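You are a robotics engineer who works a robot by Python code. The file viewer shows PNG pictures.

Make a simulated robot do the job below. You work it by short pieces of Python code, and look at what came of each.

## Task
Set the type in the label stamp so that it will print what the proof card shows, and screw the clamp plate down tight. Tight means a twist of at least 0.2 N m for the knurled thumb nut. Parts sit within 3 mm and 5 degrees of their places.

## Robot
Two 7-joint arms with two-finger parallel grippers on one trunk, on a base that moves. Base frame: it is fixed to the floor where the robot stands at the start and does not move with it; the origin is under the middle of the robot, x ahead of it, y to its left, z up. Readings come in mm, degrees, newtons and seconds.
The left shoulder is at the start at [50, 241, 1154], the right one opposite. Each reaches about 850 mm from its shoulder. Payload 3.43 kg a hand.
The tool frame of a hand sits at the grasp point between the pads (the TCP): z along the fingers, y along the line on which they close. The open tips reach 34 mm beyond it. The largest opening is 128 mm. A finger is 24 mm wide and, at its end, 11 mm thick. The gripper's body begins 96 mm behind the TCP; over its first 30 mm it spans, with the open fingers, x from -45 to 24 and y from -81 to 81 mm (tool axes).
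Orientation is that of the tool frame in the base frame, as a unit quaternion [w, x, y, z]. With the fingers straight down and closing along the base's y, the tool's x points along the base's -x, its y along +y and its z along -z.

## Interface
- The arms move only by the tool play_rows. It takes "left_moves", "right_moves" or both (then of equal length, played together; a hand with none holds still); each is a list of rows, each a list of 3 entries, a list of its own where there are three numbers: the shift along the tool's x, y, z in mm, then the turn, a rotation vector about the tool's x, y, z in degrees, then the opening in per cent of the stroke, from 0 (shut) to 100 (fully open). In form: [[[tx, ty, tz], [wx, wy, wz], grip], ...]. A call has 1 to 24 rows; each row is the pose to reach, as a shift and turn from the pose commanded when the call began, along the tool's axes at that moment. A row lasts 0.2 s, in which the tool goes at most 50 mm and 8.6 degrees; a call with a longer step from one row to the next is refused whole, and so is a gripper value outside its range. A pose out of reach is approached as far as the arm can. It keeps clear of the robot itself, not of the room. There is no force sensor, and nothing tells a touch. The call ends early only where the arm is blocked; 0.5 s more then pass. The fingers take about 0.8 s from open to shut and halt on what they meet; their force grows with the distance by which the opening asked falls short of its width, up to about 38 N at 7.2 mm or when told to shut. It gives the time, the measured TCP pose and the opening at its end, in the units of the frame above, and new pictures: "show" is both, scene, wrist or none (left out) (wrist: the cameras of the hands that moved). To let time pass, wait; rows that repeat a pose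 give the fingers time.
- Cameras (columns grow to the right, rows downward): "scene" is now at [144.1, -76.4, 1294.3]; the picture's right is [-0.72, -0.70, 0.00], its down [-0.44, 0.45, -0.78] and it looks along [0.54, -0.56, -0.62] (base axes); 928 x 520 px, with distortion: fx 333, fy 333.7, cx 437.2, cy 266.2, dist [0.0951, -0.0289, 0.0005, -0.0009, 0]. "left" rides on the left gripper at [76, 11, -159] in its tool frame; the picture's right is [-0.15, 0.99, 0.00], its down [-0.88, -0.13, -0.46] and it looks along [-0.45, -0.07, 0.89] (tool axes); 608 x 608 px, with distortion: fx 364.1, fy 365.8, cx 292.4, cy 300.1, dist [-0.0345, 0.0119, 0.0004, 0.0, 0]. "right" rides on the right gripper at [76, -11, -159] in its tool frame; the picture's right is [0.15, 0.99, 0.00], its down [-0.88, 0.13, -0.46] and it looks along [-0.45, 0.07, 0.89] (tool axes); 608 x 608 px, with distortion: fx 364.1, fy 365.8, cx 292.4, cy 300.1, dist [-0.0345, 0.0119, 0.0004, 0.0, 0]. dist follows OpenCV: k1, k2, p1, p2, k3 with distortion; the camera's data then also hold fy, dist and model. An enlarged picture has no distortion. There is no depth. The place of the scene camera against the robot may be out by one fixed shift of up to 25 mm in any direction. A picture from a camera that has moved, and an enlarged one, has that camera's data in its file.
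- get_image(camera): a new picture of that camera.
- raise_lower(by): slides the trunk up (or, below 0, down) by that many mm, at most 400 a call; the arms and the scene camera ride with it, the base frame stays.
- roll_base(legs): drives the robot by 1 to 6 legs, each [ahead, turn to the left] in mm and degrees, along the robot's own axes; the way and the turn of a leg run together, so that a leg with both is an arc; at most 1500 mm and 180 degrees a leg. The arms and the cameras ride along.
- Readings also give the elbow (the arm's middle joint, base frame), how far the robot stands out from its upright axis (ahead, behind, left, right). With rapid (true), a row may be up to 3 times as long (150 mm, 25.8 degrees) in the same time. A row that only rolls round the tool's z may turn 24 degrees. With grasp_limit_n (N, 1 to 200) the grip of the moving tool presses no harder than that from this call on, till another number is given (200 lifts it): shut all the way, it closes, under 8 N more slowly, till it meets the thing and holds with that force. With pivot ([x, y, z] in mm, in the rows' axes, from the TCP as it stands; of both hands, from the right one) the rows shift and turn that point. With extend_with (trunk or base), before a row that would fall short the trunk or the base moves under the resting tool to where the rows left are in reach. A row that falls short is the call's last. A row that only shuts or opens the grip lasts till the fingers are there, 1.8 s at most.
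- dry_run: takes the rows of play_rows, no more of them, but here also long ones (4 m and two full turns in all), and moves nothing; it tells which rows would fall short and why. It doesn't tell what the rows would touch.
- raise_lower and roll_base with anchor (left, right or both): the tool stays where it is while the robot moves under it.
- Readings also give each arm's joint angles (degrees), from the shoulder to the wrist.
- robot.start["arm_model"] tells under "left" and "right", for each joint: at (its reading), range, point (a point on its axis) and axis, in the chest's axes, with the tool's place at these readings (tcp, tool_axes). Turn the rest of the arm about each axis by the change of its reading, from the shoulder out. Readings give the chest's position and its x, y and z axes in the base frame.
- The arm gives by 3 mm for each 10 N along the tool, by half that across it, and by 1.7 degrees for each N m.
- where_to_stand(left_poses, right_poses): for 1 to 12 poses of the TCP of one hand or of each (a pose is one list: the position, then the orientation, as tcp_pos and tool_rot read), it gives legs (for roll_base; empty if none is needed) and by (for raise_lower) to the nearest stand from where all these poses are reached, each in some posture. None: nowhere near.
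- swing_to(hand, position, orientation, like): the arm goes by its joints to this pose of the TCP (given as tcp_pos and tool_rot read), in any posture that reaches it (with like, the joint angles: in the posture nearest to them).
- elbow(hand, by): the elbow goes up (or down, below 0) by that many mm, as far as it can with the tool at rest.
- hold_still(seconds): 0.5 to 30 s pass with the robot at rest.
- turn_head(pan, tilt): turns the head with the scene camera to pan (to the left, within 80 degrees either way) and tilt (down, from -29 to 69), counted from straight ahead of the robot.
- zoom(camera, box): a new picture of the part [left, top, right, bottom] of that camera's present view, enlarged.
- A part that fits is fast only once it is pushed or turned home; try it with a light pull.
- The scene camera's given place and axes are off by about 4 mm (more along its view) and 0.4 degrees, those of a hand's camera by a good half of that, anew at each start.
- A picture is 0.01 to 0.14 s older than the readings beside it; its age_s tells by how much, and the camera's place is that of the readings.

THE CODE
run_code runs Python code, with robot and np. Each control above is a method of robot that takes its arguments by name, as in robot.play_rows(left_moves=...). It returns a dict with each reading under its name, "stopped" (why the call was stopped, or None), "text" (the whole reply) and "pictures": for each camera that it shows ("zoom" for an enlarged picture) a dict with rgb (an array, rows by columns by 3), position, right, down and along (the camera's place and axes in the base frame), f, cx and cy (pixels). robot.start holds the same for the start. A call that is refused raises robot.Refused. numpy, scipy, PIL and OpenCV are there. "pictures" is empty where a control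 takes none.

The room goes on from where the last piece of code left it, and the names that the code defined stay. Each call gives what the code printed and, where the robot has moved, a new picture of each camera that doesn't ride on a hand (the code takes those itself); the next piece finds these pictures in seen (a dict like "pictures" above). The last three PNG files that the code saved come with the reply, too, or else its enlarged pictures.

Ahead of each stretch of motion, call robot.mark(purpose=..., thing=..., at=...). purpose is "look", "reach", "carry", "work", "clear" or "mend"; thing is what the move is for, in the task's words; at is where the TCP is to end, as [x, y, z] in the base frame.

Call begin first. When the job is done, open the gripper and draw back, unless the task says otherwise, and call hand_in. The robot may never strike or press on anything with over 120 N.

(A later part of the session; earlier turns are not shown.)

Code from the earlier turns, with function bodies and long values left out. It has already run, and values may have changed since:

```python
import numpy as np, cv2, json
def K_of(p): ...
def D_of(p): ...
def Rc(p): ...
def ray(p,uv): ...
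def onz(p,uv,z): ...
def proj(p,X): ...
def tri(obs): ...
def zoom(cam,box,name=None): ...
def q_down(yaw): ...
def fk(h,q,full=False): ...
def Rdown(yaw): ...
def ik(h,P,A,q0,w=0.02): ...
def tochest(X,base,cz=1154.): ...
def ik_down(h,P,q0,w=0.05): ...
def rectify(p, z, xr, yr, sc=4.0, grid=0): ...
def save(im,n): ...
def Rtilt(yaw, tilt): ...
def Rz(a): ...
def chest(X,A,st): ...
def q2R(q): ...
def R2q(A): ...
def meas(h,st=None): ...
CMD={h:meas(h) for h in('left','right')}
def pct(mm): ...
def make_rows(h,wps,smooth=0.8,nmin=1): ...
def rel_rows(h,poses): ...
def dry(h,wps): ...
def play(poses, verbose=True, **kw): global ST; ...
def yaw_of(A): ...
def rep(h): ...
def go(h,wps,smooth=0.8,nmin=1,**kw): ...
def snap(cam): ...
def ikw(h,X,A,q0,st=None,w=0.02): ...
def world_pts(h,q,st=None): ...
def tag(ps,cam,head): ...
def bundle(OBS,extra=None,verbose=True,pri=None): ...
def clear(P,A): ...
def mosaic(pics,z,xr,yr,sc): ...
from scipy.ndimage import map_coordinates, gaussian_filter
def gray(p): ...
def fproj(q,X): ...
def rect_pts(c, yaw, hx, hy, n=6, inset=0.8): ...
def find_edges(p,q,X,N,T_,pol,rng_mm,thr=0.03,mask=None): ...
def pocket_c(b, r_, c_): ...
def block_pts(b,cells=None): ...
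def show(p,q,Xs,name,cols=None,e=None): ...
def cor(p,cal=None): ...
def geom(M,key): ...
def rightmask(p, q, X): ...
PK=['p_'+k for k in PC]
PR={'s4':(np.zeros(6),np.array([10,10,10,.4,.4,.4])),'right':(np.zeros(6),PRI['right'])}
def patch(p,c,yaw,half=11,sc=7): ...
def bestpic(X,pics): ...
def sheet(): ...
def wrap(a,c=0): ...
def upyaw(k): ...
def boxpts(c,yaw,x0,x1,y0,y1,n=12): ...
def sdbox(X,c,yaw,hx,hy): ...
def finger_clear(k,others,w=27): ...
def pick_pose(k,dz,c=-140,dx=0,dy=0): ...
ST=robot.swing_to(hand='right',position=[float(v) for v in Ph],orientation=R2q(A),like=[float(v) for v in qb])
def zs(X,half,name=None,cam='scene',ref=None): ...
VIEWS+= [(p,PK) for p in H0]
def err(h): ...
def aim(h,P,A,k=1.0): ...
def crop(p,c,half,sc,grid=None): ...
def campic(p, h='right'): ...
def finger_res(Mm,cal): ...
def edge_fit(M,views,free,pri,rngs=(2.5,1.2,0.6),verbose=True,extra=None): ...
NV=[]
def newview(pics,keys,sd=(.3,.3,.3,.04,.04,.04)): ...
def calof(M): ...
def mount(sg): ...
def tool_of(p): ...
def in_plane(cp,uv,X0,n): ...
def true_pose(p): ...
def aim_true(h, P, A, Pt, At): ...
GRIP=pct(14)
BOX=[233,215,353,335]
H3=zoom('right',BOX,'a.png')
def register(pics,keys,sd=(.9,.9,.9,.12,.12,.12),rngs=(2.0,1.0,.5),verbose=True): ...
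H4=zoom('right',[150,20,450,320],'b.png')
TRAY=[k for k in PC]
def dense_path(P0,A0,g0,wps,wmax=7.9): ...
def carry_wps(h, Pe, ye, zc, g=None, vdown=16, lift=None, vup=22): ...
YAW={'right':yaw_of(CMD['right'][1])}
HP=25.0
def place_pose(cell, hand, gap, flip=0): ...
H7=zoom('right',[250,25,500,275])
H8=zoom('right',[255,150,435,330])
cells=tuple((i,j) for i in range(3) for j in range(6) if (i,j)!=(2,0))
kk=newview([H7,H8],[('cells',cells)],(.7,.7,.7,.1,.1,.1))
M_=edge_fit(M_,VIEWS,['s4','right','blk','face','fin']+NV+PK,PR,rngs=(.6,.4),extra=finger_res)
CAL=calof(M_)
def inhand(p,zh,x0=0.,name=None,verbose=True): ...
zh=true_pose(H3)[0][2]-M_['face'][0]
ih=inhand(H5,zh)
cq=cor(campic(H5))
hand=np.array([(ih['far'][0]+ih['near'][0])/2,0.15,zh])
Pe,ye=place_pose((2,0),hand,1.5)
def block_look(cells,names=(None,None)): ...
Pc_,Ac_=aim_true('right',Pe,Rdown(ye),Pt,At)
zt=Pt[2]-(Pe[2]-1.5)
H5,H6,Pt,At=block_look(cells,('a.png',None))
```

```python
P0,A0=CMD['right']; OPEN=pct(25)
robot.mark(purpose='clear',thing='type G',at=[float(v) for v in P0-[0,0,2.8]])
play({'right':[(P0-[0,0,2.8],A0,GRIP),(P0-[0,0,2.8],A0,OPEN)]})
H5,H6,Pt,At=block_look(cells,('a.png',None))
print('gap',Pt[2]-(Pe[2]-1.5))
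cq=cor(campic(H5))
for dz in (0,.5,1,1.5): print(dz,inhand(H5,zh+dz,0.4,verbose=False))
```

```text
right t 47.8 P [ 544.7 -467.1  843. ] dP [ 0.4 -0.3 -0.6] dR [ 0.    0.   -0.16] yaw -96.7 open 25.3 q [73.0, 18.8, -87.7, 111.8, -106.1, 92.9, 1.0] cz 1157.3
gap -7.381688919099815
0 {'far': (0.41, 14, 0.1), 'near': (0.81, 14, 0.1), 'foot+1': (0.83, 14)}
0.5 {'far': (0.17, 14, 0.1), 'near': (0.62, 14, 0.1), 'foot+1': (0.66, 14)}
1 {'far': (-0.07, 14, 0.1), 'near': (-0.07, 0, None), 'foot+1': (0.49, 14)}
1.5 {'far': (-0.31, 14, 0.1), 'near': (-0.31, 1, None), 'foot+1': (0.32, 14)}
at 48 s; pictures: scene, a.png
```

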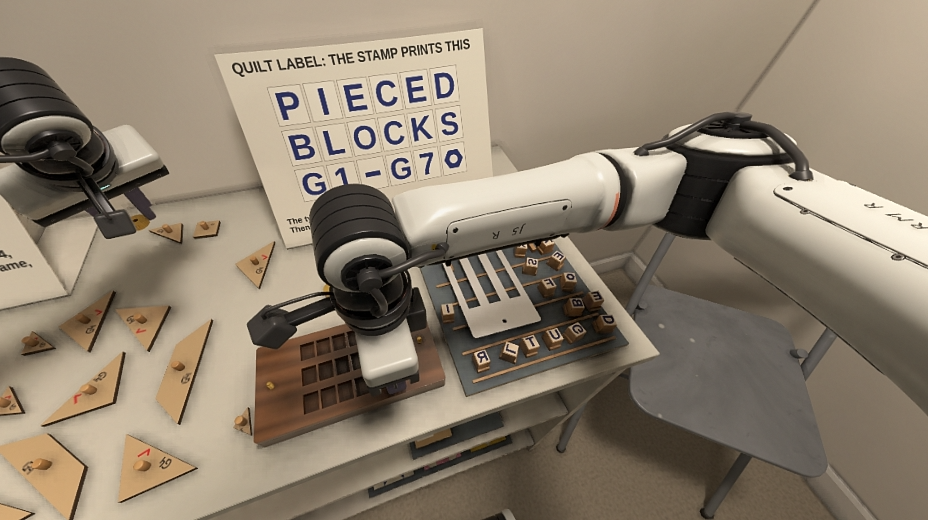

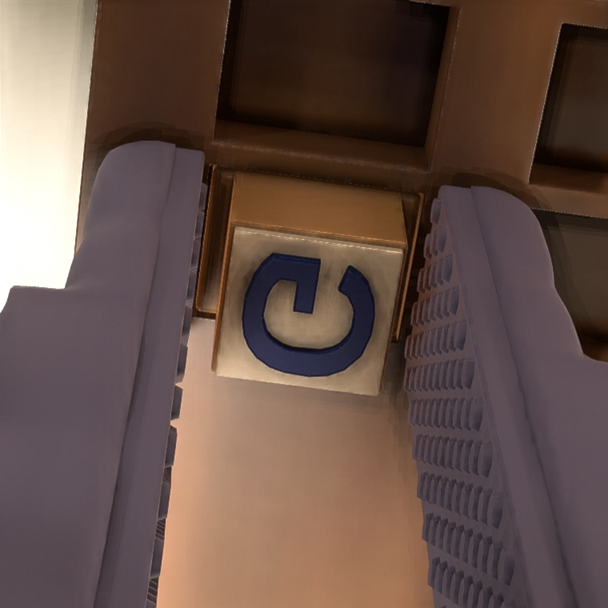

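```python
PLACED={'G1':(2,0)}
M_['seat']=np.array([17.6]); PR['seat']=(np.array([17.6]),np.array([.5]))
def add_placed(k,cell):
    PLACED[k]=cell; M_['q_'+k]=np.zeros(3); PR['q_'+k]=(np.zeros(3),np.array([.25,.25,1.]))
add_placed('G1',(2,0))
def geom(M,key):
    if key=='blk': return block_pts(M['blk'])
    if key[0]=='cells': return block_pts(M['blk'],key[1])
    v=M[key]; f=M['face']
    if key[:2]=='q_':
        b=M['blk']; return rect_pts(pocket_c(b,*PLACED[key[2:]])+[v[0],v[1],M['seat'][0]],b[3]+v[2],f[1]/2,f[2]/2)
    return rect_pts([v[0],v[1],f[0]],v[2],f[1]/2,f[2]/2)
def hits(o,X,c,A,hs):
    ol=(o-c)@A; dl=(X-o)@A; dl=np.where(np.abs(dl)<1e-9,1e-9,dl); t1=(-np.array(hs)-ol)/dl; t2=(np.array(hs)-ol)/dl
    tn=np.minimum(t1,t2).max(1); tf=np.maximum(t1,t2).min(1); return (tn<tf)&(tn<0.985)&(tf>0)
colormask=rightmask
def rightmask(p,q,X):
    if 'w' not in p: return colormask(p,q,X)
    P_,A_=tool_of(p); o=q['position']; P_=P_+(o-cor(dict(p,stand=None))['position']); w=p['w']/2; m=np.zeros(len(X),bool)
    for sg in (-1,1):
        m|=hits(o,X,P_+A_@[0,sg*(w+5.5),0],A_,[13.5,7.5,35.5]); m|=hits(o,X,P_+A_@[0,sg*(w+10),-42],A_,[13.5,12,57])
    m|=hits(o,X,P_+A_@[-10,0,-130],A_,[36,72,36])
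    if p.get('held') is not None: m|=hits(o,X,P_+A_@(p['held']+[0,0,12.5]),A_,[10,12.8,14])
    b=M_['blk']
    for cell in p.get('occ',[]): m|=hits(o,X,pocket_c(b,*cell)+[0,0,8.0],Rz(b[3]),[10.3,9.8,8.0])
    return ~m
def shots(boxes,held=None,cam='right'):
    out=[]
    for bx in boxes:
        p=zoom(cam,bx); tag([p],cam,0); p['w']=ST[cam+'_opening']; p['held']=held; p['occ']=list(PLACED.values()); out.append(p)
    return out
def reg(pics,keys,more=(),rngs=(2.0,1.0,.45)):
    k=newview(pics,None,(.9,.9,.9,.12,.12,.12)); free=[k]
    M=edge_fit(M_,[(p,keys) for p in pics],free,PR,rngs=rngs[:-1],verbose=False)
    M=edge_fit(M,[(p,keys) for p in pics],free+list(more),PR,rngs=rngs[-1:],verbose=False)
    for f in free+list(more): M_[f]=M[f]
    CAL[k]=M[k]; n=0; rs=[]; per={}
    for p in pics:
        q=cor(p)
        for key in keys:
            X,N,T_=geom(M_,key); m=rightmask(p,q,X); u=fproj(q,X); m&=(u>5).all(1)&(u<603).all(1)
            e,nn,ok,px=find_edges(p,q,X,N,T_,1 if key[0]=='cells' else -1,.45,mask=m)
            d=np.abs(((u-e)*nn).sum(1))/px; good=ok&(d<.25); n+=good.sum(); rs+=list(d[ok])
            if key[0]!='cells' and m.sum()>=12: per[key]=max(per.get(key,0),good.sum()/m.sum())
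    Pt,At=true_pose(pics[0]); bad={k_[2:]:round(float(v),2) for k_,v in per.items() if v<0.5}
    print('  reg n',n,'med %.2f'%np.median(rs),'off',M[k].round(2),'true-cmd',(Pt-CMD[pics[0]['cam']][0]).round(2),'poor fits',bad)
    return Pt,At,n,per
def overlay(p,keys,gam=0.7):
    q=cor(p); Xs=[geom(M_,k)[0] for k in keys]; X=np.concatenate(Xs)
    return show(dict(p,rgb=(255*(p['rgb']/255.)**gam).astype(np.uint8)),q,[X[rightmask(p,q,X)]],None)
WIDE=[140,10,460,330]; MID=[215,140,385,310]
TOFF=np.array([0.,0.6,0.]); DEPTH=14.3
def pick(k,yawc=None,dx=2.5,dy=0.,w=27,zc=880):
    global TOFF
    P,A,y=pick_pose(k,8,c=-165 if yawc is None else yawc,dx=dx,dy=dy)
    robot.mark(purpose='reach',thing='type '+k.rstrip('12') if k!='1' else 'type 1',at=[float(v) for v in P-[0,0,8+DEPTH]])
    wps=carry_wps('right',P-TOFF,y,zc,g=pct(w),lift=CMD['right'][0][2]+26,vdown=24,vup=20)
    r=robot.dry_run(right_moves=rel_rows('right',(lambda ps:[ps[i] for i in np.unique(np.linspace(0,len(ps)-1,24).round().astype(int))])(make_rows('right',wps+[(P-[0,0,23],A,None)],1.0))))
    if 'fall short' in r['text']: print(r['text']); return None
    r=go('right',wps,smooth=1.0); YAW['right']=y
    if r['stopped']: return None
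    return grasp(k,y,dx,dy)
def grasp(k,y,dx,dy):
    global TOFF,IMS
    pics=shots([MID,WIDE]); keys=['p_'+j for j in TRAY]
    Pt,At,n,per=reg(pics,keys); IMS=[overlay(pics[1],keys)]
    if per.get('p_'+k,0)<0.55 or n<25: print('sort not where mapped',per); save(np.hstack([overlay(pics[0],keys),IMS[0]]),'a.png'); return None
    TOFF=0.5*TOFF+0.5*(Pt-CMD['right'][0])
    P,A,_=pick_pose(k,-DEPTH,c=y,dx=dx,dy=dy); Pc_,Ac_=aim_true('right',P,A,Pt,At)
    ps=make_rows('right',[(Pc_+[0,0,DEPTH+3],Ac_,None,8),(Pc_,Ac_,None,11)],smooth=0.6)
    r=play({'right':ps+[(Pc_,Ac_,GRIP)]},verbose=False); YAW['right']=y+wrap(yaw_of(Ac_)-y)
    TRAY.remove(k); keys=['p_'+j for j in TRAY]
    pics=shots([BOX,WIDE],held=np.array([-dx,0,20.]))
    Pt2,At,n,per=reg(pics,keys)
    zexp=Pt[2]+(Pc_[2]-(ps[0][0][2]*0+CMD0z(ps,Pc_,Pt,P)))*0
    zh=(Pt2[2] if n>40 else P[2])-M_['face'][0]; ih=inhand(pics[0],zh,-dx,verbose=False)
    print('  opening',ST['right_opening'],'zh %.2f'%zh,ih); IMS.append(pics[0]['rgb'])
    if not 17<ST['right_opening']<19 or ih['far'][1]<8: print('odd grasp'); save(np.hstack(IMS),'a.png'); return None
    save(np.hstack(IMS),'a.png')
    return np.array([ih['far'][0]+0.08,0.2,zh])
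def CMD0z(*a): return 0
hand=pick('P'); print(hand)
```

```text
right t 50.6 P [ 720.7 -808.   854. ] dP [ 0.5 -0.7 -0.6] dR [0.09 0.06 0.05] yaw -110.9 open 27.0 q [76.9, 42.9, -79.4, 67.3, -99.3, 87.9, -53.4] cz 1157.3
  reg n 175 med 0.07 off [ 0.51 -0.03 -0.   -0.04 -0.02 -0.01] true-cmd [0.88 0.51 0.63] poor fits {}
sort not where mapped {'p_O': np.float64(1.0), 'p_P': np.float64(0.5416666666666666), 'p_1': np.float64(0.75), 'p_K': np.float64(1.0), 'p_7': np.float64(1.0), 'p_C2': np.float64(0.6842105263157895)}
None
at 51 s; pictures: scene, a.png
```

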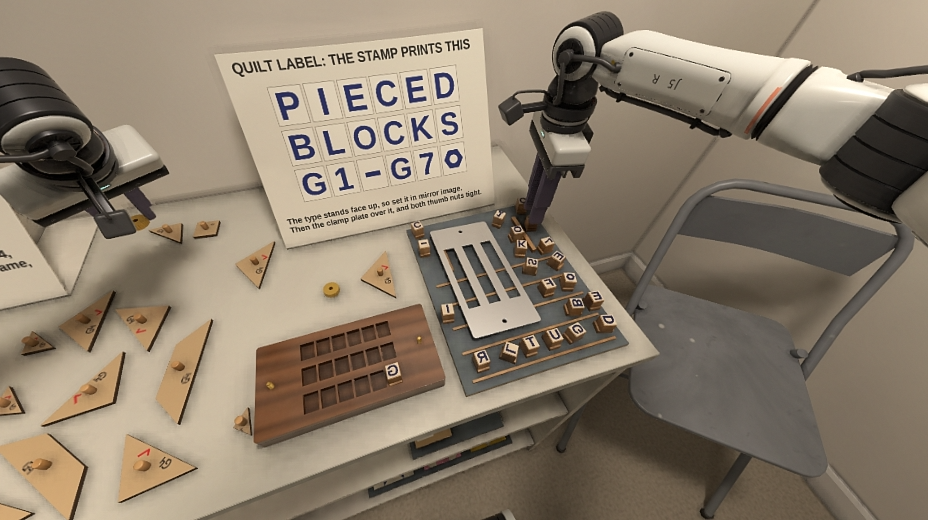

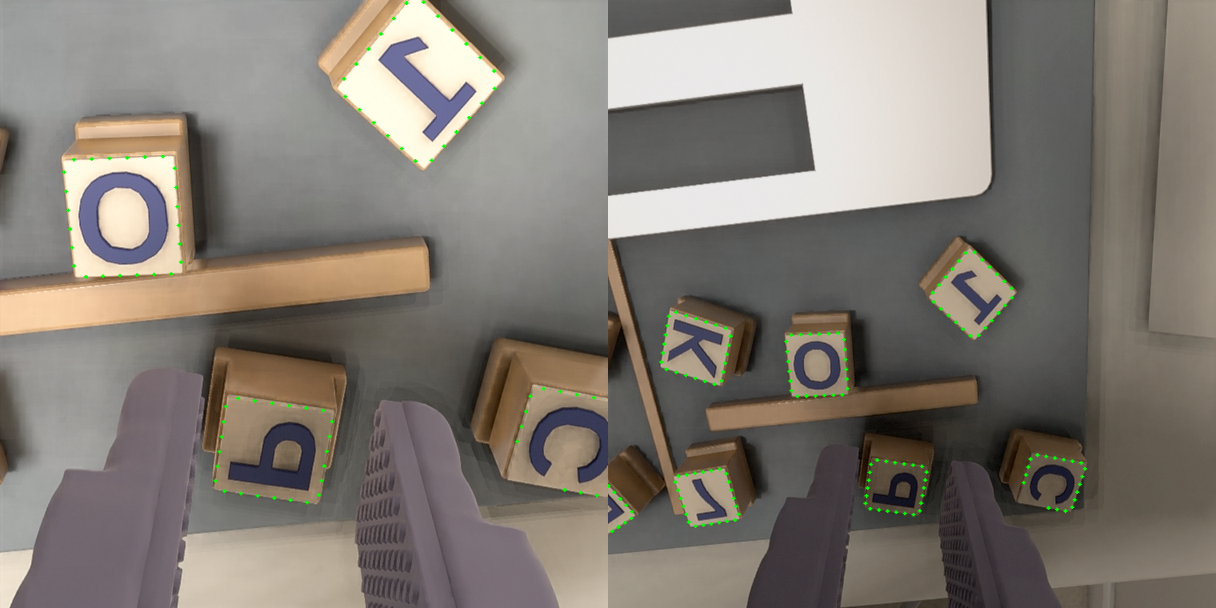

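```python
def grasp(k,y,dx,dy):
    global TOFF,IMS
    pics=shots([MID,WIDE]); keys=['p_'+j for j in TRAY]; old=M_['p_'+k].copy(); PR['p_'+k]=(old,np.array([.6,.6,2.]))
    Pt,At,n,per=reg(pics,keys,more=['p_'+k],rngs=(2,1,.7)); IMS=[overlay(pics[1],keys)]
    if per.get('p_'+k,0)<0.5 or n<20: print('sort not where mapped',per); save(np.hstack([overlay(pics[0],keys),IMS[0]]),'a.png'); return None
    TOFF=0.5*TOFF+0.5*(Pt-CMD['right'][0])
    P,A,_=pick_pose(k,-DEPTH,c=y,dx=dx,dy=dy); Pc_,Ac_=aim_true('right',P,A,Pt,At)
    ps=make_rows('right',[(Pc_+[0,0,DEPTH+3],Ac_,None,8),(Pc_,Ac_,None,11)],smooth=0.6)
    r=play({'right':ps+[(Pc_,Ac_,GRIP)]},verbose=False); YAW['right']=y+wrap(yaw_of(Ac_)-y)
    TRAY.remove(k); keys=['p_'+j for j in TRAY]
    pics=shots([BOX,WIDE],held=np.array([-dx,0,20.])); Pt2=P
    try:
        Pt2,At,n,per=reg(pics,keys)
    except Exception as e: n=0
    zh=(0.5*(Pt2[2]+P[2]) if n>40 else P[2])-M_['face'][0]; ih=inhand(pics[0],zh,-dx,verbose=False)
    print('  opening',ST['right_opening'],'zh %.2f'%zh,'(%.2f)'%(Pt2[2]-M_['face'][0]),ih); IMS.append(pics[0]['rgb']); save(np.hstack(IMS),'a.png')
    if not 17<ST['right_opening']<19 or ih['far'][1]<8: print('odd grasp'); return None
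    return np.array([ih['far'][0]+0.08,0.2,zh])
BOFF=np.array([-0.1,0.9,-0.2]); BW=[190,50,450,310]
def bkeys(cell,own=True):
    free=tuple((i,j) for i in range(3) for j in range(6) if (i,j) not in PLACED.values() and (own or (i,j)!=cell))
    return ([('cells',free)] if free else [])+['q_'+j for j in PLACED]
def carry(k,cell,hand,gap=2.0,zc=884):
    Pe,ye=place_pose(cell,hand,gap)
    robot.mark(purpose='carry',thing='type '+(k.rstrip('12') or '1'),at=[float(v) for v in Pe-[0,0,gap+7.4]])
    wps=carry_wps('right',Pe-BOFF,ye,zc,lift=CMD['right'][0][2]+36)
    r=robot.dry_run(right_moves=rel_rows('right',(lambda ps:[ps[i] for i in np.unique(np.linspace(0,len(ps)-1,24).round().astype(int))])(make_rows('right',wps,1.0))))
    if 'fall short' in r['text']: print(r['text']); return False
    r=go('right',wps,smooth=1.0); YAW['right']=ye
    return not r['stopped']
def bview(cell,hand,refine=True):
    pics=shots([BOX,BW],held=hand); keys=bkeys(cell)
    Pt,At,n,per=reg(pics,keys,more=['q_'+j for j in list(PLACED)[-3:]] if refine else ())
    ih=inhand(pics[0],hand[2],hand[0],verbose=False); P0,ye=place_pose(cell,hand,0)
    print('  off pocket',(Pt-P0).round(2),'yaw %.2f'%wrap(yaw_of(At)-ye),'hand',ih)
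    return pics,keys,Pt,At,ih,P0,ye,n
def insert(k,cell,hand):
    global BOFF,IMS
    pics,keys,Pt,At,ih,P0,ye,n=bview(cell,hand); IMS=[overlay(pics[1],keys),overlay(pics[0],keys)]; save(np.hstack(IMS),'b.png')
    d=Pt-P0
    if n<40 or abs(ih['far'][0]+.08-hand[0])>0.3 or np.abs(d[:2]).max()>2.6 or not 0.3<d[2]<4.5: print('check before inserting'); return False
    BOFF=0.5*BOFF+0.5*(Pt-CMD['right'][0])
    Pc_,Ac_=aim_true('right',P0,Rdown(ye),Pt,At); g=d[2]; up=lambda z:(Pc_+[0,0,z],Ac_,GRIP)
    play({'right':[up(g),up(0.3),up(-2),up(-5)]},verbose=False)
    return seat(k,cell,hand)
def seat(k,cell,hand):
    pics,keys,Pt,At,ih,P0,ye,n=bview(cell,hand,False); g=(Pt-P0)[2]; save(pics[0]['rgb'],'c.png')
    if g>-3.8 or abs(ih['far'][0]+.08-hand[0])>0.35: print('NOT IN'); return False
    P1,A1=CMD['right']; P1=P1-[0,0,7.4+g]
    robot.mark(purpose='clear',thing='type '+(k.rstrip('12') or '1'),at=[float(v) for v in P1])
    play({'right':[(P1,A1,GRIP),(P1,A1,OPEN)]},verbose=False); add_placed(k,cell); YAW['right']=ye+wrap(yaw_of(A1)-ye)
    p=shots([BOX])[0]; save(np.hstack([pics[0]['rgb'],p['rgb']]),'c.png'); print('  released',k,inhand(p,hand[2],hand[0],verbose=False)['far'],'t',ST['time']); return True
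hand=grasp('P',YAW['right'],2.5,0); print(hand)
if hand is not None and carry('P',(0,0),hand): print(insert('P',(0,0),hand))
```

```text
reg n 184 med 0.08 off [ 0.53 -0.08 -0.05 -0.03 -0.02  0.01] true-cmd [0.9  0.5  0.57] poor fits {}
  reg n 116 med 0.06 off [ 0.34  0.79  0.26  0.   -0.04 -0.06] true-cmd [ 0.01  1.31 -0.01] poor fits {}
  opening 18.1 zh 19.41 (19.12) {'far': (-4.1, 14, -0.5), 'near': (-4.1, 0, None), 'foot-1': (-3.58, 14)}
[-4.02        0.2        19.40847147]
right t 55.3 P [ 613.9 -469.8  852.4] dP [-1.5 -0.3 -1. ] dR [ 0.17  0.15 -0.06] yaw -96.5 open 18.1 q [75.1, 16.0, -85.3, 96.9, -104.0, 92.1, -11.6] cz 1158.6
  reg n 176 med 0.11 off [ 0.6   0.41 -0.67  0.05 -0.03  0.01] true-cmd [-1.53  1.45 -0.61] poor fits {}
  off pocket [-1.43  0.55  1.59] yaw 0.10 hand {'far': (-4.06, 14, -0.6), 'near': (-4.06, 3, None), 'foot-1': (-3.58, 14)}
  reg n 163 med 0.11 off [ 0.2  -0.05 -1.49  0.03 -0.01  0.05] true-cmd [-1.03  1.3   0.12] poor fits {}
  off pocket [ 0.5  -0.14 -4.26] yaw 0.16 hand {'far': (-4.07, 14, -0.4), 'near': (-4.07, 1, None), 'foot-1': (-4.87, 14), 'foot+1': (-3.97, 14)}
  released P (-3.84, 14, -0.2) t 57.4
True
at 57 s; pictures: scene, a.png, b.png, c.png
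```

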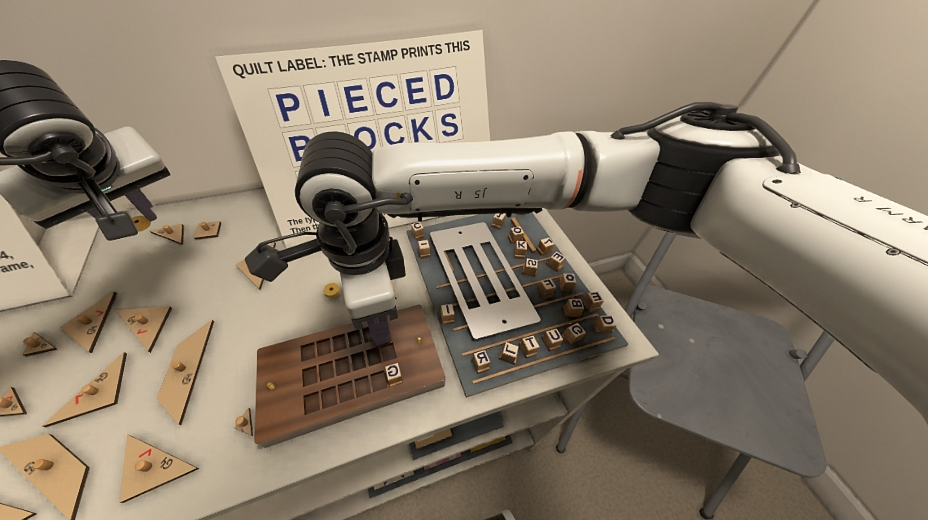

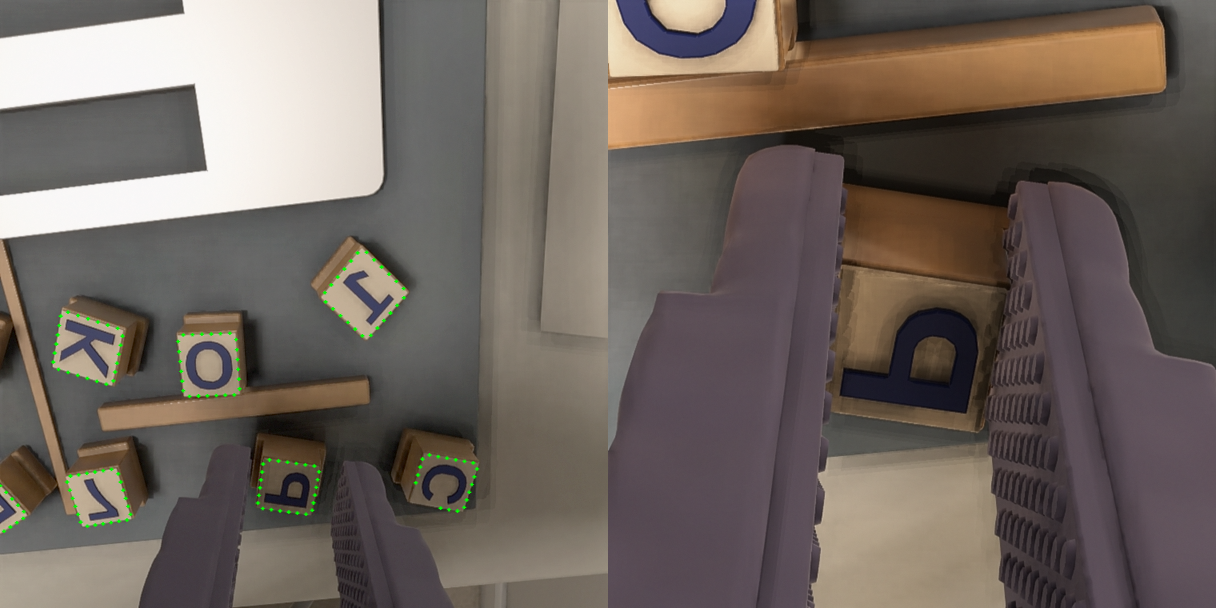

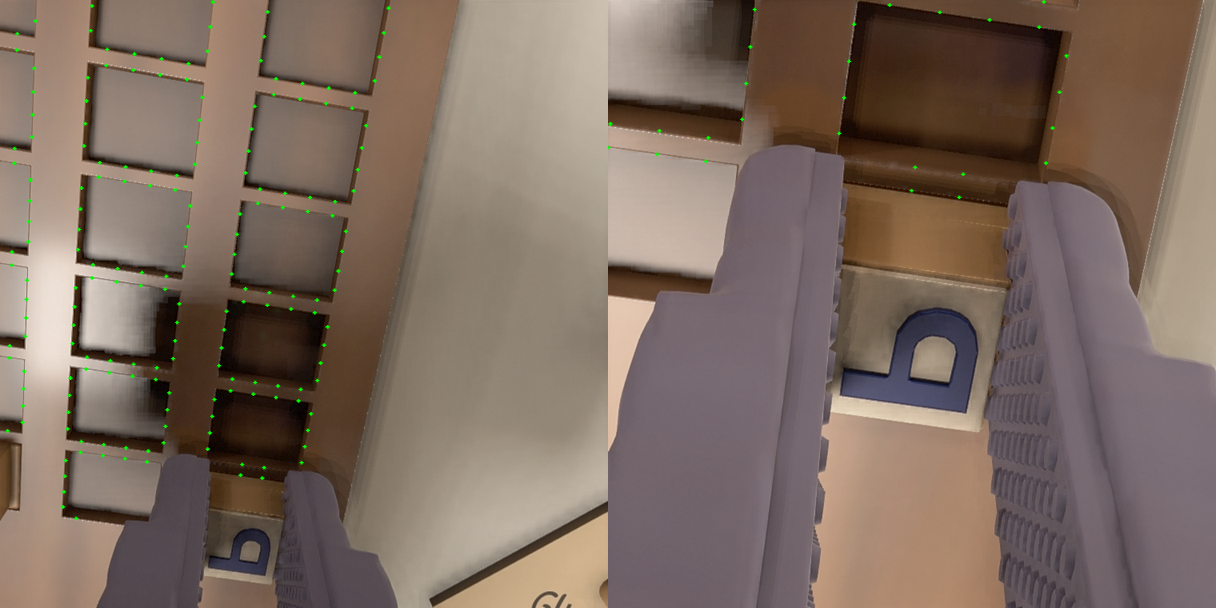

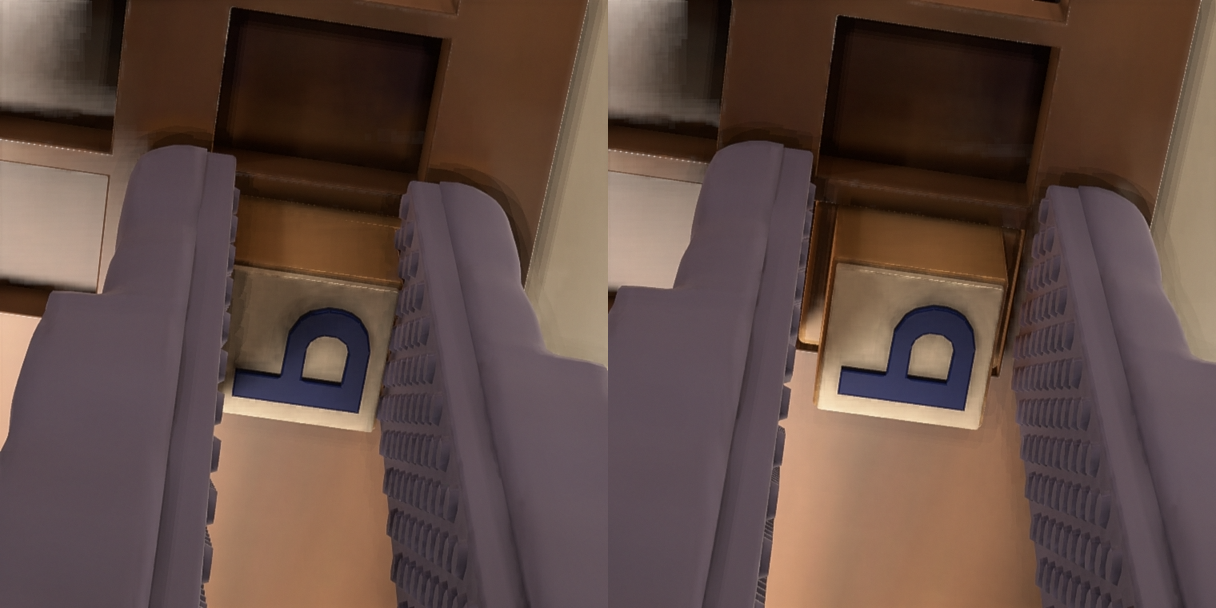

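```python
def handx(ih):
    f=ih['far'][0]+0.08; c=[v[0]-0.1 for k,v in ih.items() if k.startswith('foot') and v[1]>=10 and -0.35<v[0]-f<0.7]
    return 0.5*(f+c[0]) if c else f+0.05
_grasp=grasp
def grasp(k,y,dx,dy):
    global FAR
    h=_grasp(k,y,dx,dy)
    if h is None: return None
    p=shots([BOX])[0]; ih=inhand(p,h[2],h[0],verbose=False); FAR=ih['far'][0]; h[0]=handx(ih); return h
def insert(k,cell,hand):
    global BOFF,IMS
    pics,keys,Pt,At,ih,P0,ye,n=bview(cell,hand); IMS=[overlay(pics[1],keys),overlay(pics[0],keys)]; save(np.hstack(IMS),'b.png')
    d=Pt-P0
    if n<40 or abs(ih['far'][0]-FAR)>0.35 or np.abs(d[:2]).max()>2.6 or not 0.3<d[2]<4.5: print('check before inserting'); return False
    BOFF=0.5*BOFF+0.5*(Pt-CMD['right'][0])
    Pc_,Ac_=aim_true('right',P0,Rdown(ye),Pt,At); g=d[2]; up=lambda z:(Pc_+[0,0,z],Ac_,GRIP)
    play({'right':[up(g),up(0.3),up(-2),up(-5)]},verbose=False)
    return seat(k,cell,hand)
def seat(k,cell,hand):
    pics,keys,Pt,At,ih,P0,ye,n=bview(cell,hand,False); g=(Pt-P0)[2]; save(pics[0]['rgb'],'c.png')
    if g>-3.6 or abs(ih['far'][0]-FAR)>0.4: print('NOT IN'); return False
    P1,A1=CMD['right']; P1=P1-[0,0,7.4+g]
    robot.mark(purpose='clear',thing='type '+(k.rstrip('12') or '1'),at=[float(v) for v in P1])
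    play({'right':[(P1,A1,GRIP),(P1,A1,OPEN)]},verbose=False); add_placed(k,cell); YAW['right']=ye+wrap(yaw_of(A1)-ye)
    p=shots([BOX])[0]; save(np.hstack([pics[0]['rgb'],p['rgb']]),'c.png'); print('  released',k,inhand(p,hand[2],hand[0],verbose=False)['far'],'t',ST['time']); return True
def do(k,cell,dx=2.2,**kw):
    global hand
    print('==',k,cell); hand=pick(k,dx=dx,**kw)
    return hand is not None and carry(k,cell,hand) and insert(k,cell,hand)
print(do('I',(0,1)))
```

```text
== I (0, 1)
right t 59.0 P [ 603.7 -572.5  854.2] dP [-0.4  0.2 -0.1] dR [0.   0.   0.07] yaw -105.3 open 27.2 q [73.9, 34.1, -83.3, 107.4, -103.5, 91.6, -10.4] cz 1158.6
  reg n 67 med 0.13 off [ 0.19  0.09 -0.4   0.02 -0.01 -0.01] true-cmd [-1.2   1.04 -0.21] poor fits {}
  reg n 8 med 0.01 off [-0.12  0.29 -0.08  0.02  0.   -0.01] true-cmd [-0.69  1.39 -0.79] poor fits {}
  opening 18.0 zh 19.70 (19.12) {'far': (-3.53, 14, 0.2), 'near': (-3.53, 0, None), 'foot-1': (-3.19, 14)}
right t 62.9 P [ 617.7 -448.6  853.1] dP [-0.8  0.4 -0.8] dR [-0.24  0.09 -0.06] yaw -96.5 open 18.0 q [75.3, 12.2, -85.5, 93.9, -104.1, 92.4, -10.6] cz 1158.6
  reg n 162 med 0.12 off [-1.02  0.43 -0.17  0.03  0.08  0.01] true-cmd [-1.84  1.66 -0.37] poor fits {}
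  off pocket [-1.03  0.49  2.04] yaw 0.01 hand {'far': (-3.47, 12, 0.4), 'near': (-3.47, 0, None), 'foot-1': (-3.15, 14)}
  reg n 159 med 0.12 off [-0.67  0.03  0.   -0.    0.04  0.02] true-cmd [-1.36  1.83  0.5 ] poor fits {'P': 0.0}
  off pocket [ 0.48  0.18 -4.14] yaw -0.01 hand {'far': (-3.55, 14, 0.3), 'near': (-3.55, 2, None), 'foot-1': (-4.3, 14), 'foot+1': (-3.31, 14)}
  released I (-3.56, 14, -0.1) t 65.2
True
at 65 s; pictures: scene, a.png, b.png, c.png
```

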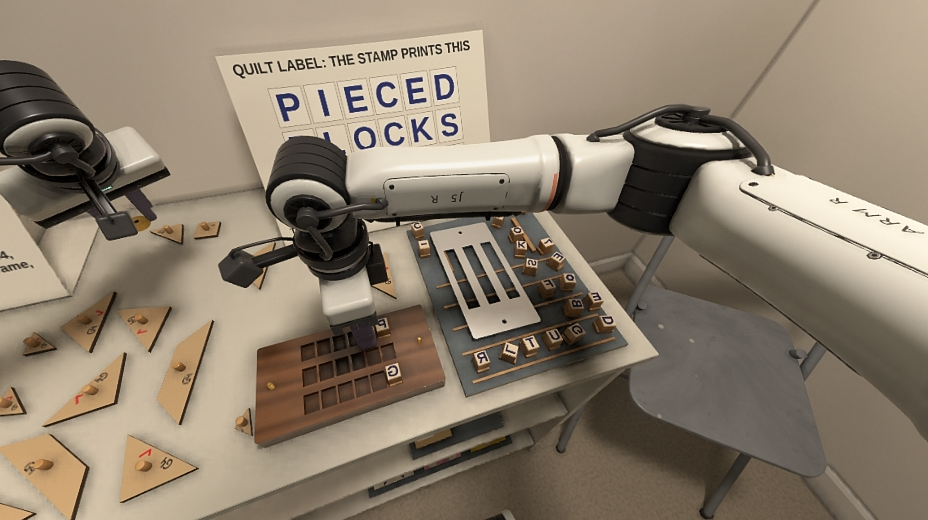

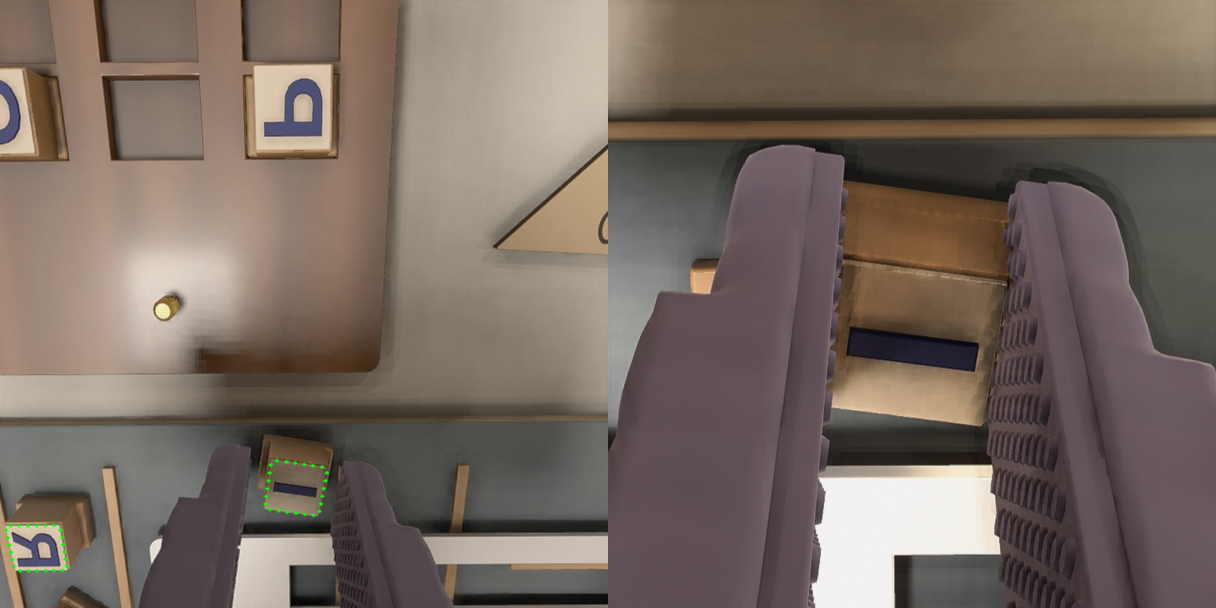

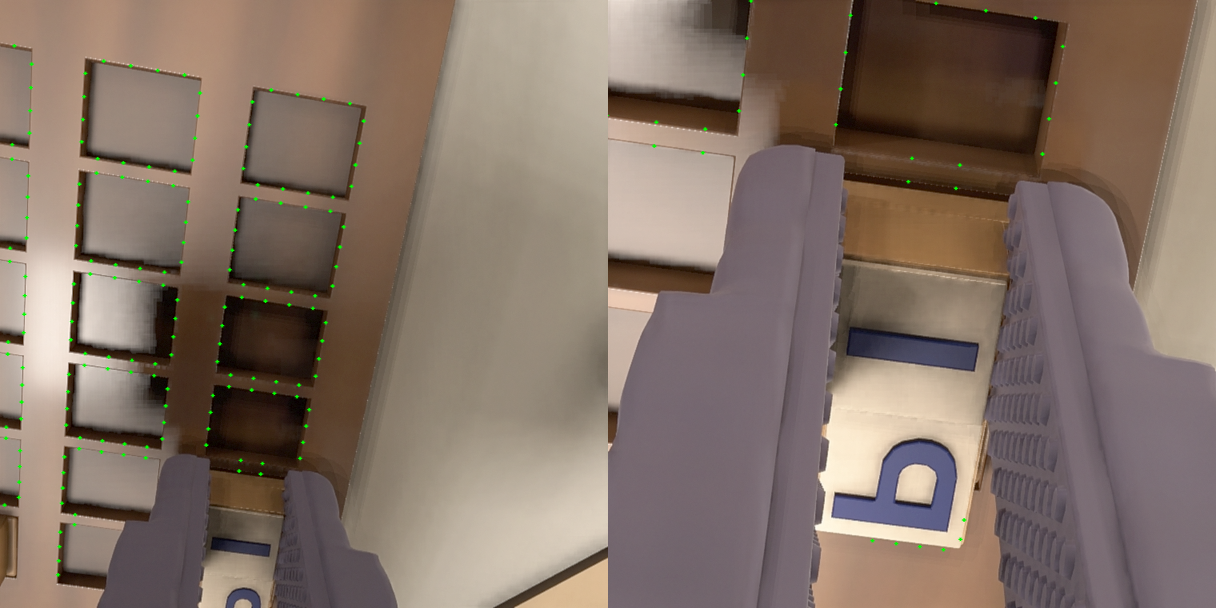

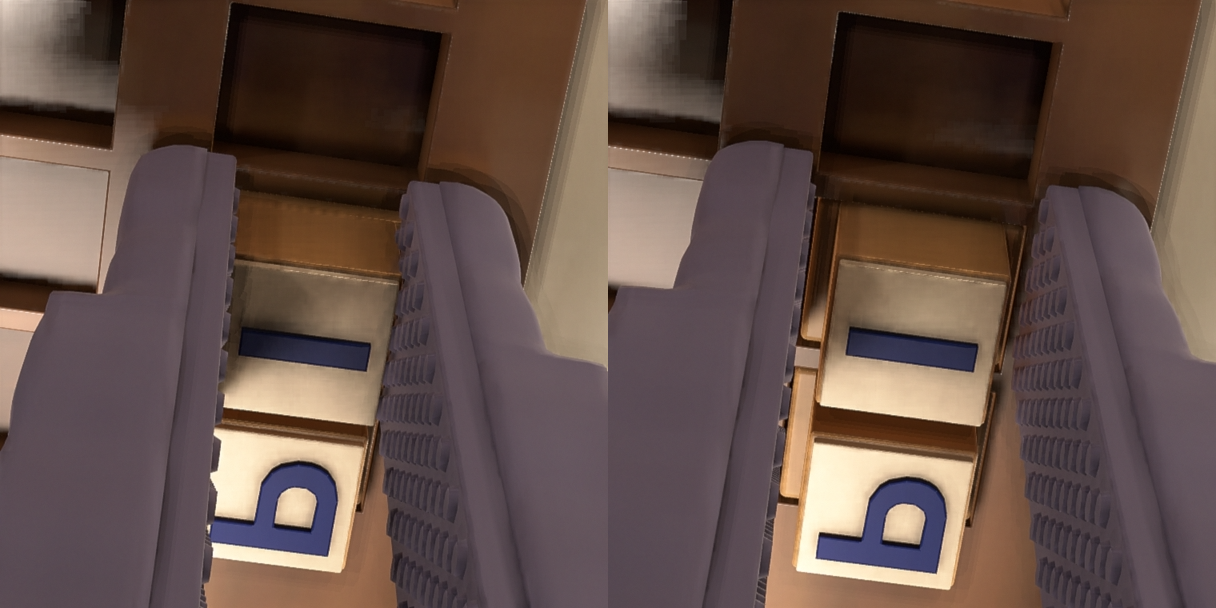

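```python
ALLV=[]
_reg=reg
def reg(pics,keys,more=(),rngs=(2.0,1.0,.45)):
    o=_reg(pics,keys,more,rngs); ALLV.extend((p,list(keys)) for p in pics); return o
_aim=aim_true
def _grasp(k,y,dx,dy):
    global TOFF,IMS
    pics=shots([MID,WIDE]); keys=['p_'+j for j in TRAY]; old=M_['p_'+k].copy(); PR['p_'+k]=(old,np.array([.6,.6,2.]))
    Pt,At,n,per=reg(pics,keys,more=['p_'+k],rngs=(2,1,.7)); IMS=[overlay(pics[1],keys)]
    if per.get('p_'+k,0)<0.5 or n<20: print('sort not where mapped',per); save(np.hstack([overlay(pics[0],keys),IMS[0]]),'a.png'); return None
    TOFF=0.5*TOFF+0.5*(Pt-CMD['right'][0])
    P,A,_=pick_pose(k,-DEPTH,c=y,dx=dx,dy=dy); Pc_,Ac_=aim_true('right',P,A,Pt,At); Pc_=Pc_-[0,0.4,-0.3]
    ps=make_rows('right',[(Pc_+[0,0,DEPTH+3],Ac_,None,8),(Pc_,Ac_,None,11)],smooth=0.6)
    r=play({'right':ps+[(Pc_,Ac_,GRIP)]},verbose=False); YAW['right']=y+wrap(yaw_of(Ac_)-y)
    TRAY.remove(k); keys=['p_'+j for j in TRAY]
    pics=shots([BOX,WIDE],held=np.array([-dx,0,20.])); Pt2=P
    try: Pt2,At,n,per=reg(pics,keys)
    except Exception as e: n=0
    zh=(0.35*P[2]+0.65*Pt2[2] if n>40 else P[2])-M_['face'][0]; ih=inhand(pics[0],zh,-dx,verbose=False)
    print('  opening',ST['right_opening'],'zh %.2f'%zh,'(%.2f)'%(Pt2[2]-M_['face'][0]),ih); IMS.append(pics[0]['rgb']); save(np.hstack(IMS),'a.png')
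    if not 17<ST['right_opening']<19 or ih['far'][1]<8: print('odd grasp'); return None
    return np.array([ih['far'][0]+0.08,0.1,zh])
print(do('E2',(0,2),dx=2.0) and do('C1',(0,3),dx=2.0))
```

```text
== E2 (0, 2)
right t 68.2 P [ 532.5 -797.5  854.5] dP [ 0.3 -0.3 -0.1] dR [-0.02 -0.16  0.14] yaw -102.0 open 25.9 q [68.5, 75.0, -79.0, 117.1, -99.4, 83.7, -44.0] cz 1158.6
  reg n 249 med 0.05 off [-0.89 -0.19  0.15 -0.06 -0.01 -0.08] true-cmd [-0.36  0.75 -0.12] poor fits {}
  reg n 150 med 0.05 off [ 0.18  0.   -0.32 -0.04 -0.03 -0.02] true-cmd [-0.37  0.44  0.51] poor fits {}
  opening 17.9 zh 20.31 (20.63) {'far': (-1.75, 10, 0.3), 'near': (-1.75, 0, None), 'foot-1': (-1.42, 14), 'foot+1': (-0.95, 9)}
right t 73.0 P [ 619.8 -429.9  855. ] dP [-1.5 -0.3  0.5] dR [ 0.32 -0.02 -0.06] yaw -96.5 open 17.9 q [76.2, 8.9, -86.0, 90.9, -103.6, 91.7, -10.2] cz 1158.6
  reg n 130 med 0.14 off [-0.57  0.54  0.53  0.01  0.05  0.02] true-cmd [-0.52  1.58  0.61] poor fits {}
  off pocket [0.81 0.16 3.  ] yaw -0.02 hand {'far': (0.85, 13, 0.2), 'near': (0.85, 0, None), 'foot+1': (0.03, 14)}
check before inserting
False
at 73 s; pictures: scene, a.png, b.png
```

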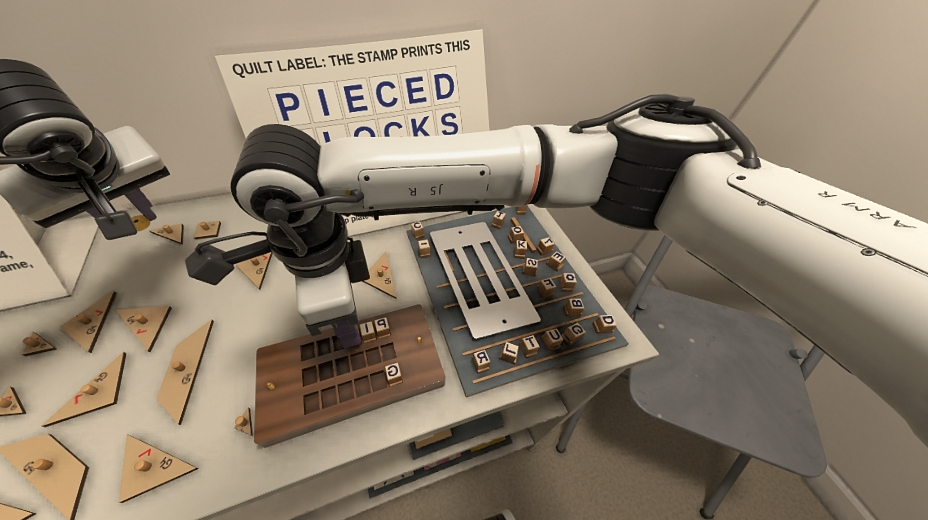

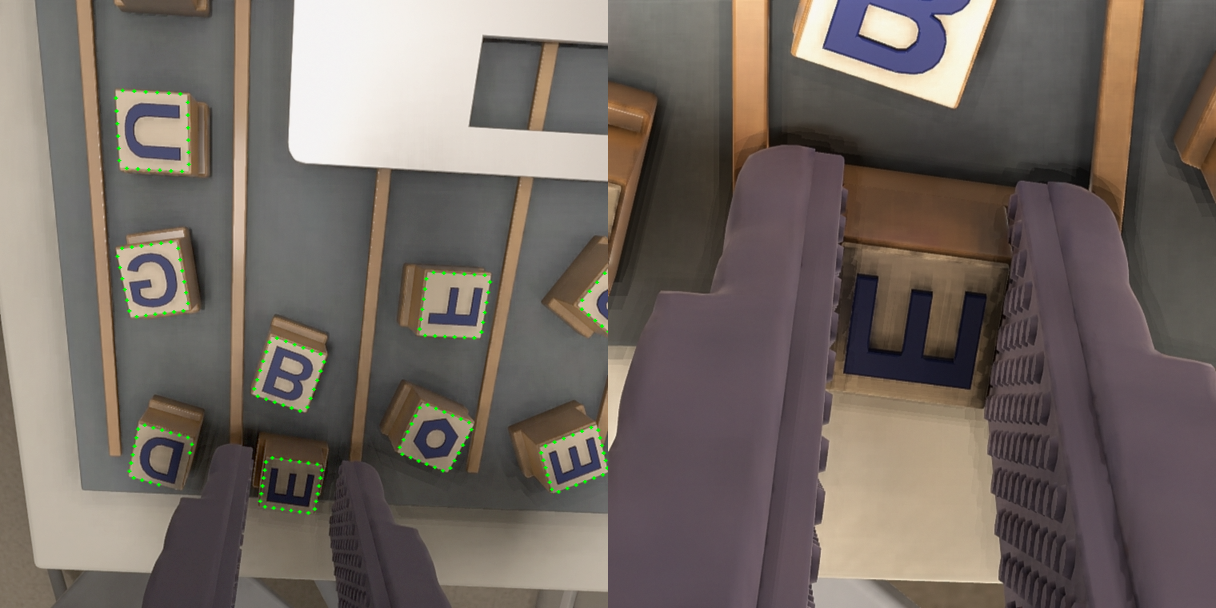

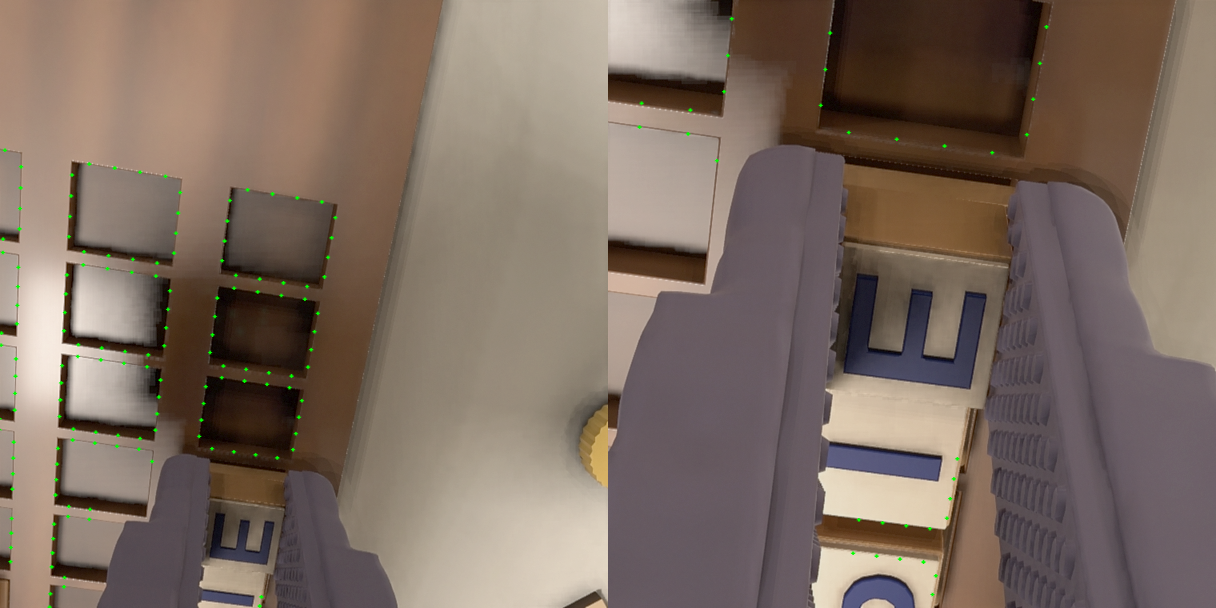

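```python
def glyph(p,hand):
    cq=cor(campic(p)); xs=np.arange(-7.9,7.91,.1); ys=np.arange(-7.4,7.41,.1); X,Y=np.meshgrid(xs,ys,indexing='ij')
    uv=fproj(cq,np.c_[X.ravel()+hand[0],Y.ravel(),np.full(X.size,hand[2]-0.7)]).reshape(*X.shape,2).astype(np.float32)
    im=cv2.remap(np.ascontiguousarray(p['rgb']),uv[...,0],uv[...,1],cv2.INTER_LINEAR).astype(float); m=im[...,2]>im[...,0]*1.12
    return np.array([X[m].mean(),Y[m].mean(),m.sum()/100])
_fe=find_edges
def find_edges(p,q,X,N,T_,pol,rng_mm,thr=0.03,mask=None):
    a=_fe(p,q,X,N,T_,pol,rng_mm,thr,mask)
    if not(np.isscalar(pol) and pol==1 and rng_mm<0.5): return a
    b=_fe(p,q,X,N,T_,-1,rng_mm,thr,mask); g=gray(p)
    def st(e,n): return np.abs(map_coordinates(g,(e+n*1.2).T[::-1],order=1)-map_coordinates(g,(e-n*1.2).T[::-1],order=1))
    use=b[2]&(~a[2]|(st(b[0],b[1])>1.5*st(a[0],a[1])))
    return np.where(use[:,None],b[0],a[0]),a[1],a[2]|use,a[3]
def grasp(k,y,dx,dy):
    global GLY
    h=_grasp(k,y,dx,dy)
    if h is None: return None
    p=shots([BOX])[0]; ih=inhand(p,h[2],h[0],verbose=False); h[0]=handx(ih); GLY=glyph(p,h); return h
def bview(cell,hand,refine=True):
    pics=shots([BOX,BW],held=hand); keys=bkeys(cell)
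    Pt,At,n,per=reg(pics,keys,more=['q_'+j for j in list(PLACED)[-3:]] if refine else ())
    sl=glyph(pics[0],hand)-GLY; P0,ye=place_pose(cell,hand,0)
    print('  off pocket',(Pt-P0).round(2),'yaw %.2f'%wrap(yaw_of(At)-ye),'slip',sl.round(2))
    return pics,keys,Pt,At,sl,P0,ye,n
def insert(k,cell,hand):
    global BOFF,IMS
    pics,keys,Pt,At,sl,P0,ye,n=bview(cell,hand); IMS=[overlay(pics[1],keys),overlay(pics[0],keys)]; save(np.hstack(IMS),'b.png')
    d=Pt-P0
    if n<40 or np.abs(sl[:2]).max()>0.35 or np.abs(d[:2]).max()>2.6 or not 0.3<d[2]<4.5: print('check before inserting'); return False
    BOFF=0.5*BOFF+0.5*(Pt-CMD['right'][0])
    Pc_,Ac_=aim_true('right',P0,Rdown(ye),Pt,At); Pc_=Pc_-[0.15,0,0]; g=d[2]; up=lambda z:(Pc_+[0,0,z],Ac_,GRIP)
    play({'right':[up(min(g,2.2)),up(0.3),up(-2),up(-5)]},verbose=False)
    return seat(k,cell,hand)
def seat(k,cell,hand):
    pics,keys,Pt,At,sl,P0,ye,n=bview(cell,hand,False); g=(Pt-P0)[2]; save(pics[0]['rgb'],'c.png')
    if g>-3.4 or np.abs(sl[:2]).max()>0.4: print('NOT IN'); return False
    P1,A1=CMD['right']; P1=P1-[0,0,7.4+g]
    robot.mark(purpose='clear',thing='type '+(k.rstrip('12') or '1'),at=[float(v) for v in P1])
    play({'right':[(P1,A1,GRIP),(P1,A1,OPEN)]},verbose=False); add_placed(k,cell); YAW['right']=ye+wrap(yaw_of(A1)-ye)
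    p=shots([BOX])[0]; save(np.hstack([pics[0]['rgb'],p['rgb']]),'c.png'); print('  released',k,(glyph(p,hand)-GLY).round(2),'t',ST['time']); return True
GLY=glyph([p for p,_ in ALLV if p.get('held') is not None][0],hand); print(hand,GLY)
print(insert('E2',(0,2),hand))
```

```text
[-1.595       0.1        20.30605656] [-1.34993719  0.11802764 95.52      ]
  reg n 135 med 0.13 off [-0.57  0.53  0.5   0.    0.05  0.03] true-cmd [-0.51  1.57  0.59] poor fits {}
  off pocket [0.82 0.15 2.97] yaw -0.01 slip [0.   0.02 0.83]
  reg n 142 med 0.12 off [ 0.3   0.63 -0.08  0.02 -0.02  0.02] true-cmd [-0.59  1.21  0.44] poor fits {}
  off pocket [-0.23 -0.36 -5.14] yaw 0.03 slip [-0.02  0.09 -0.74]
  released E2 [-0.35  0.1   0.31] t 74.9
True
at 75 s; pictures: scene, b.png, c.png
```

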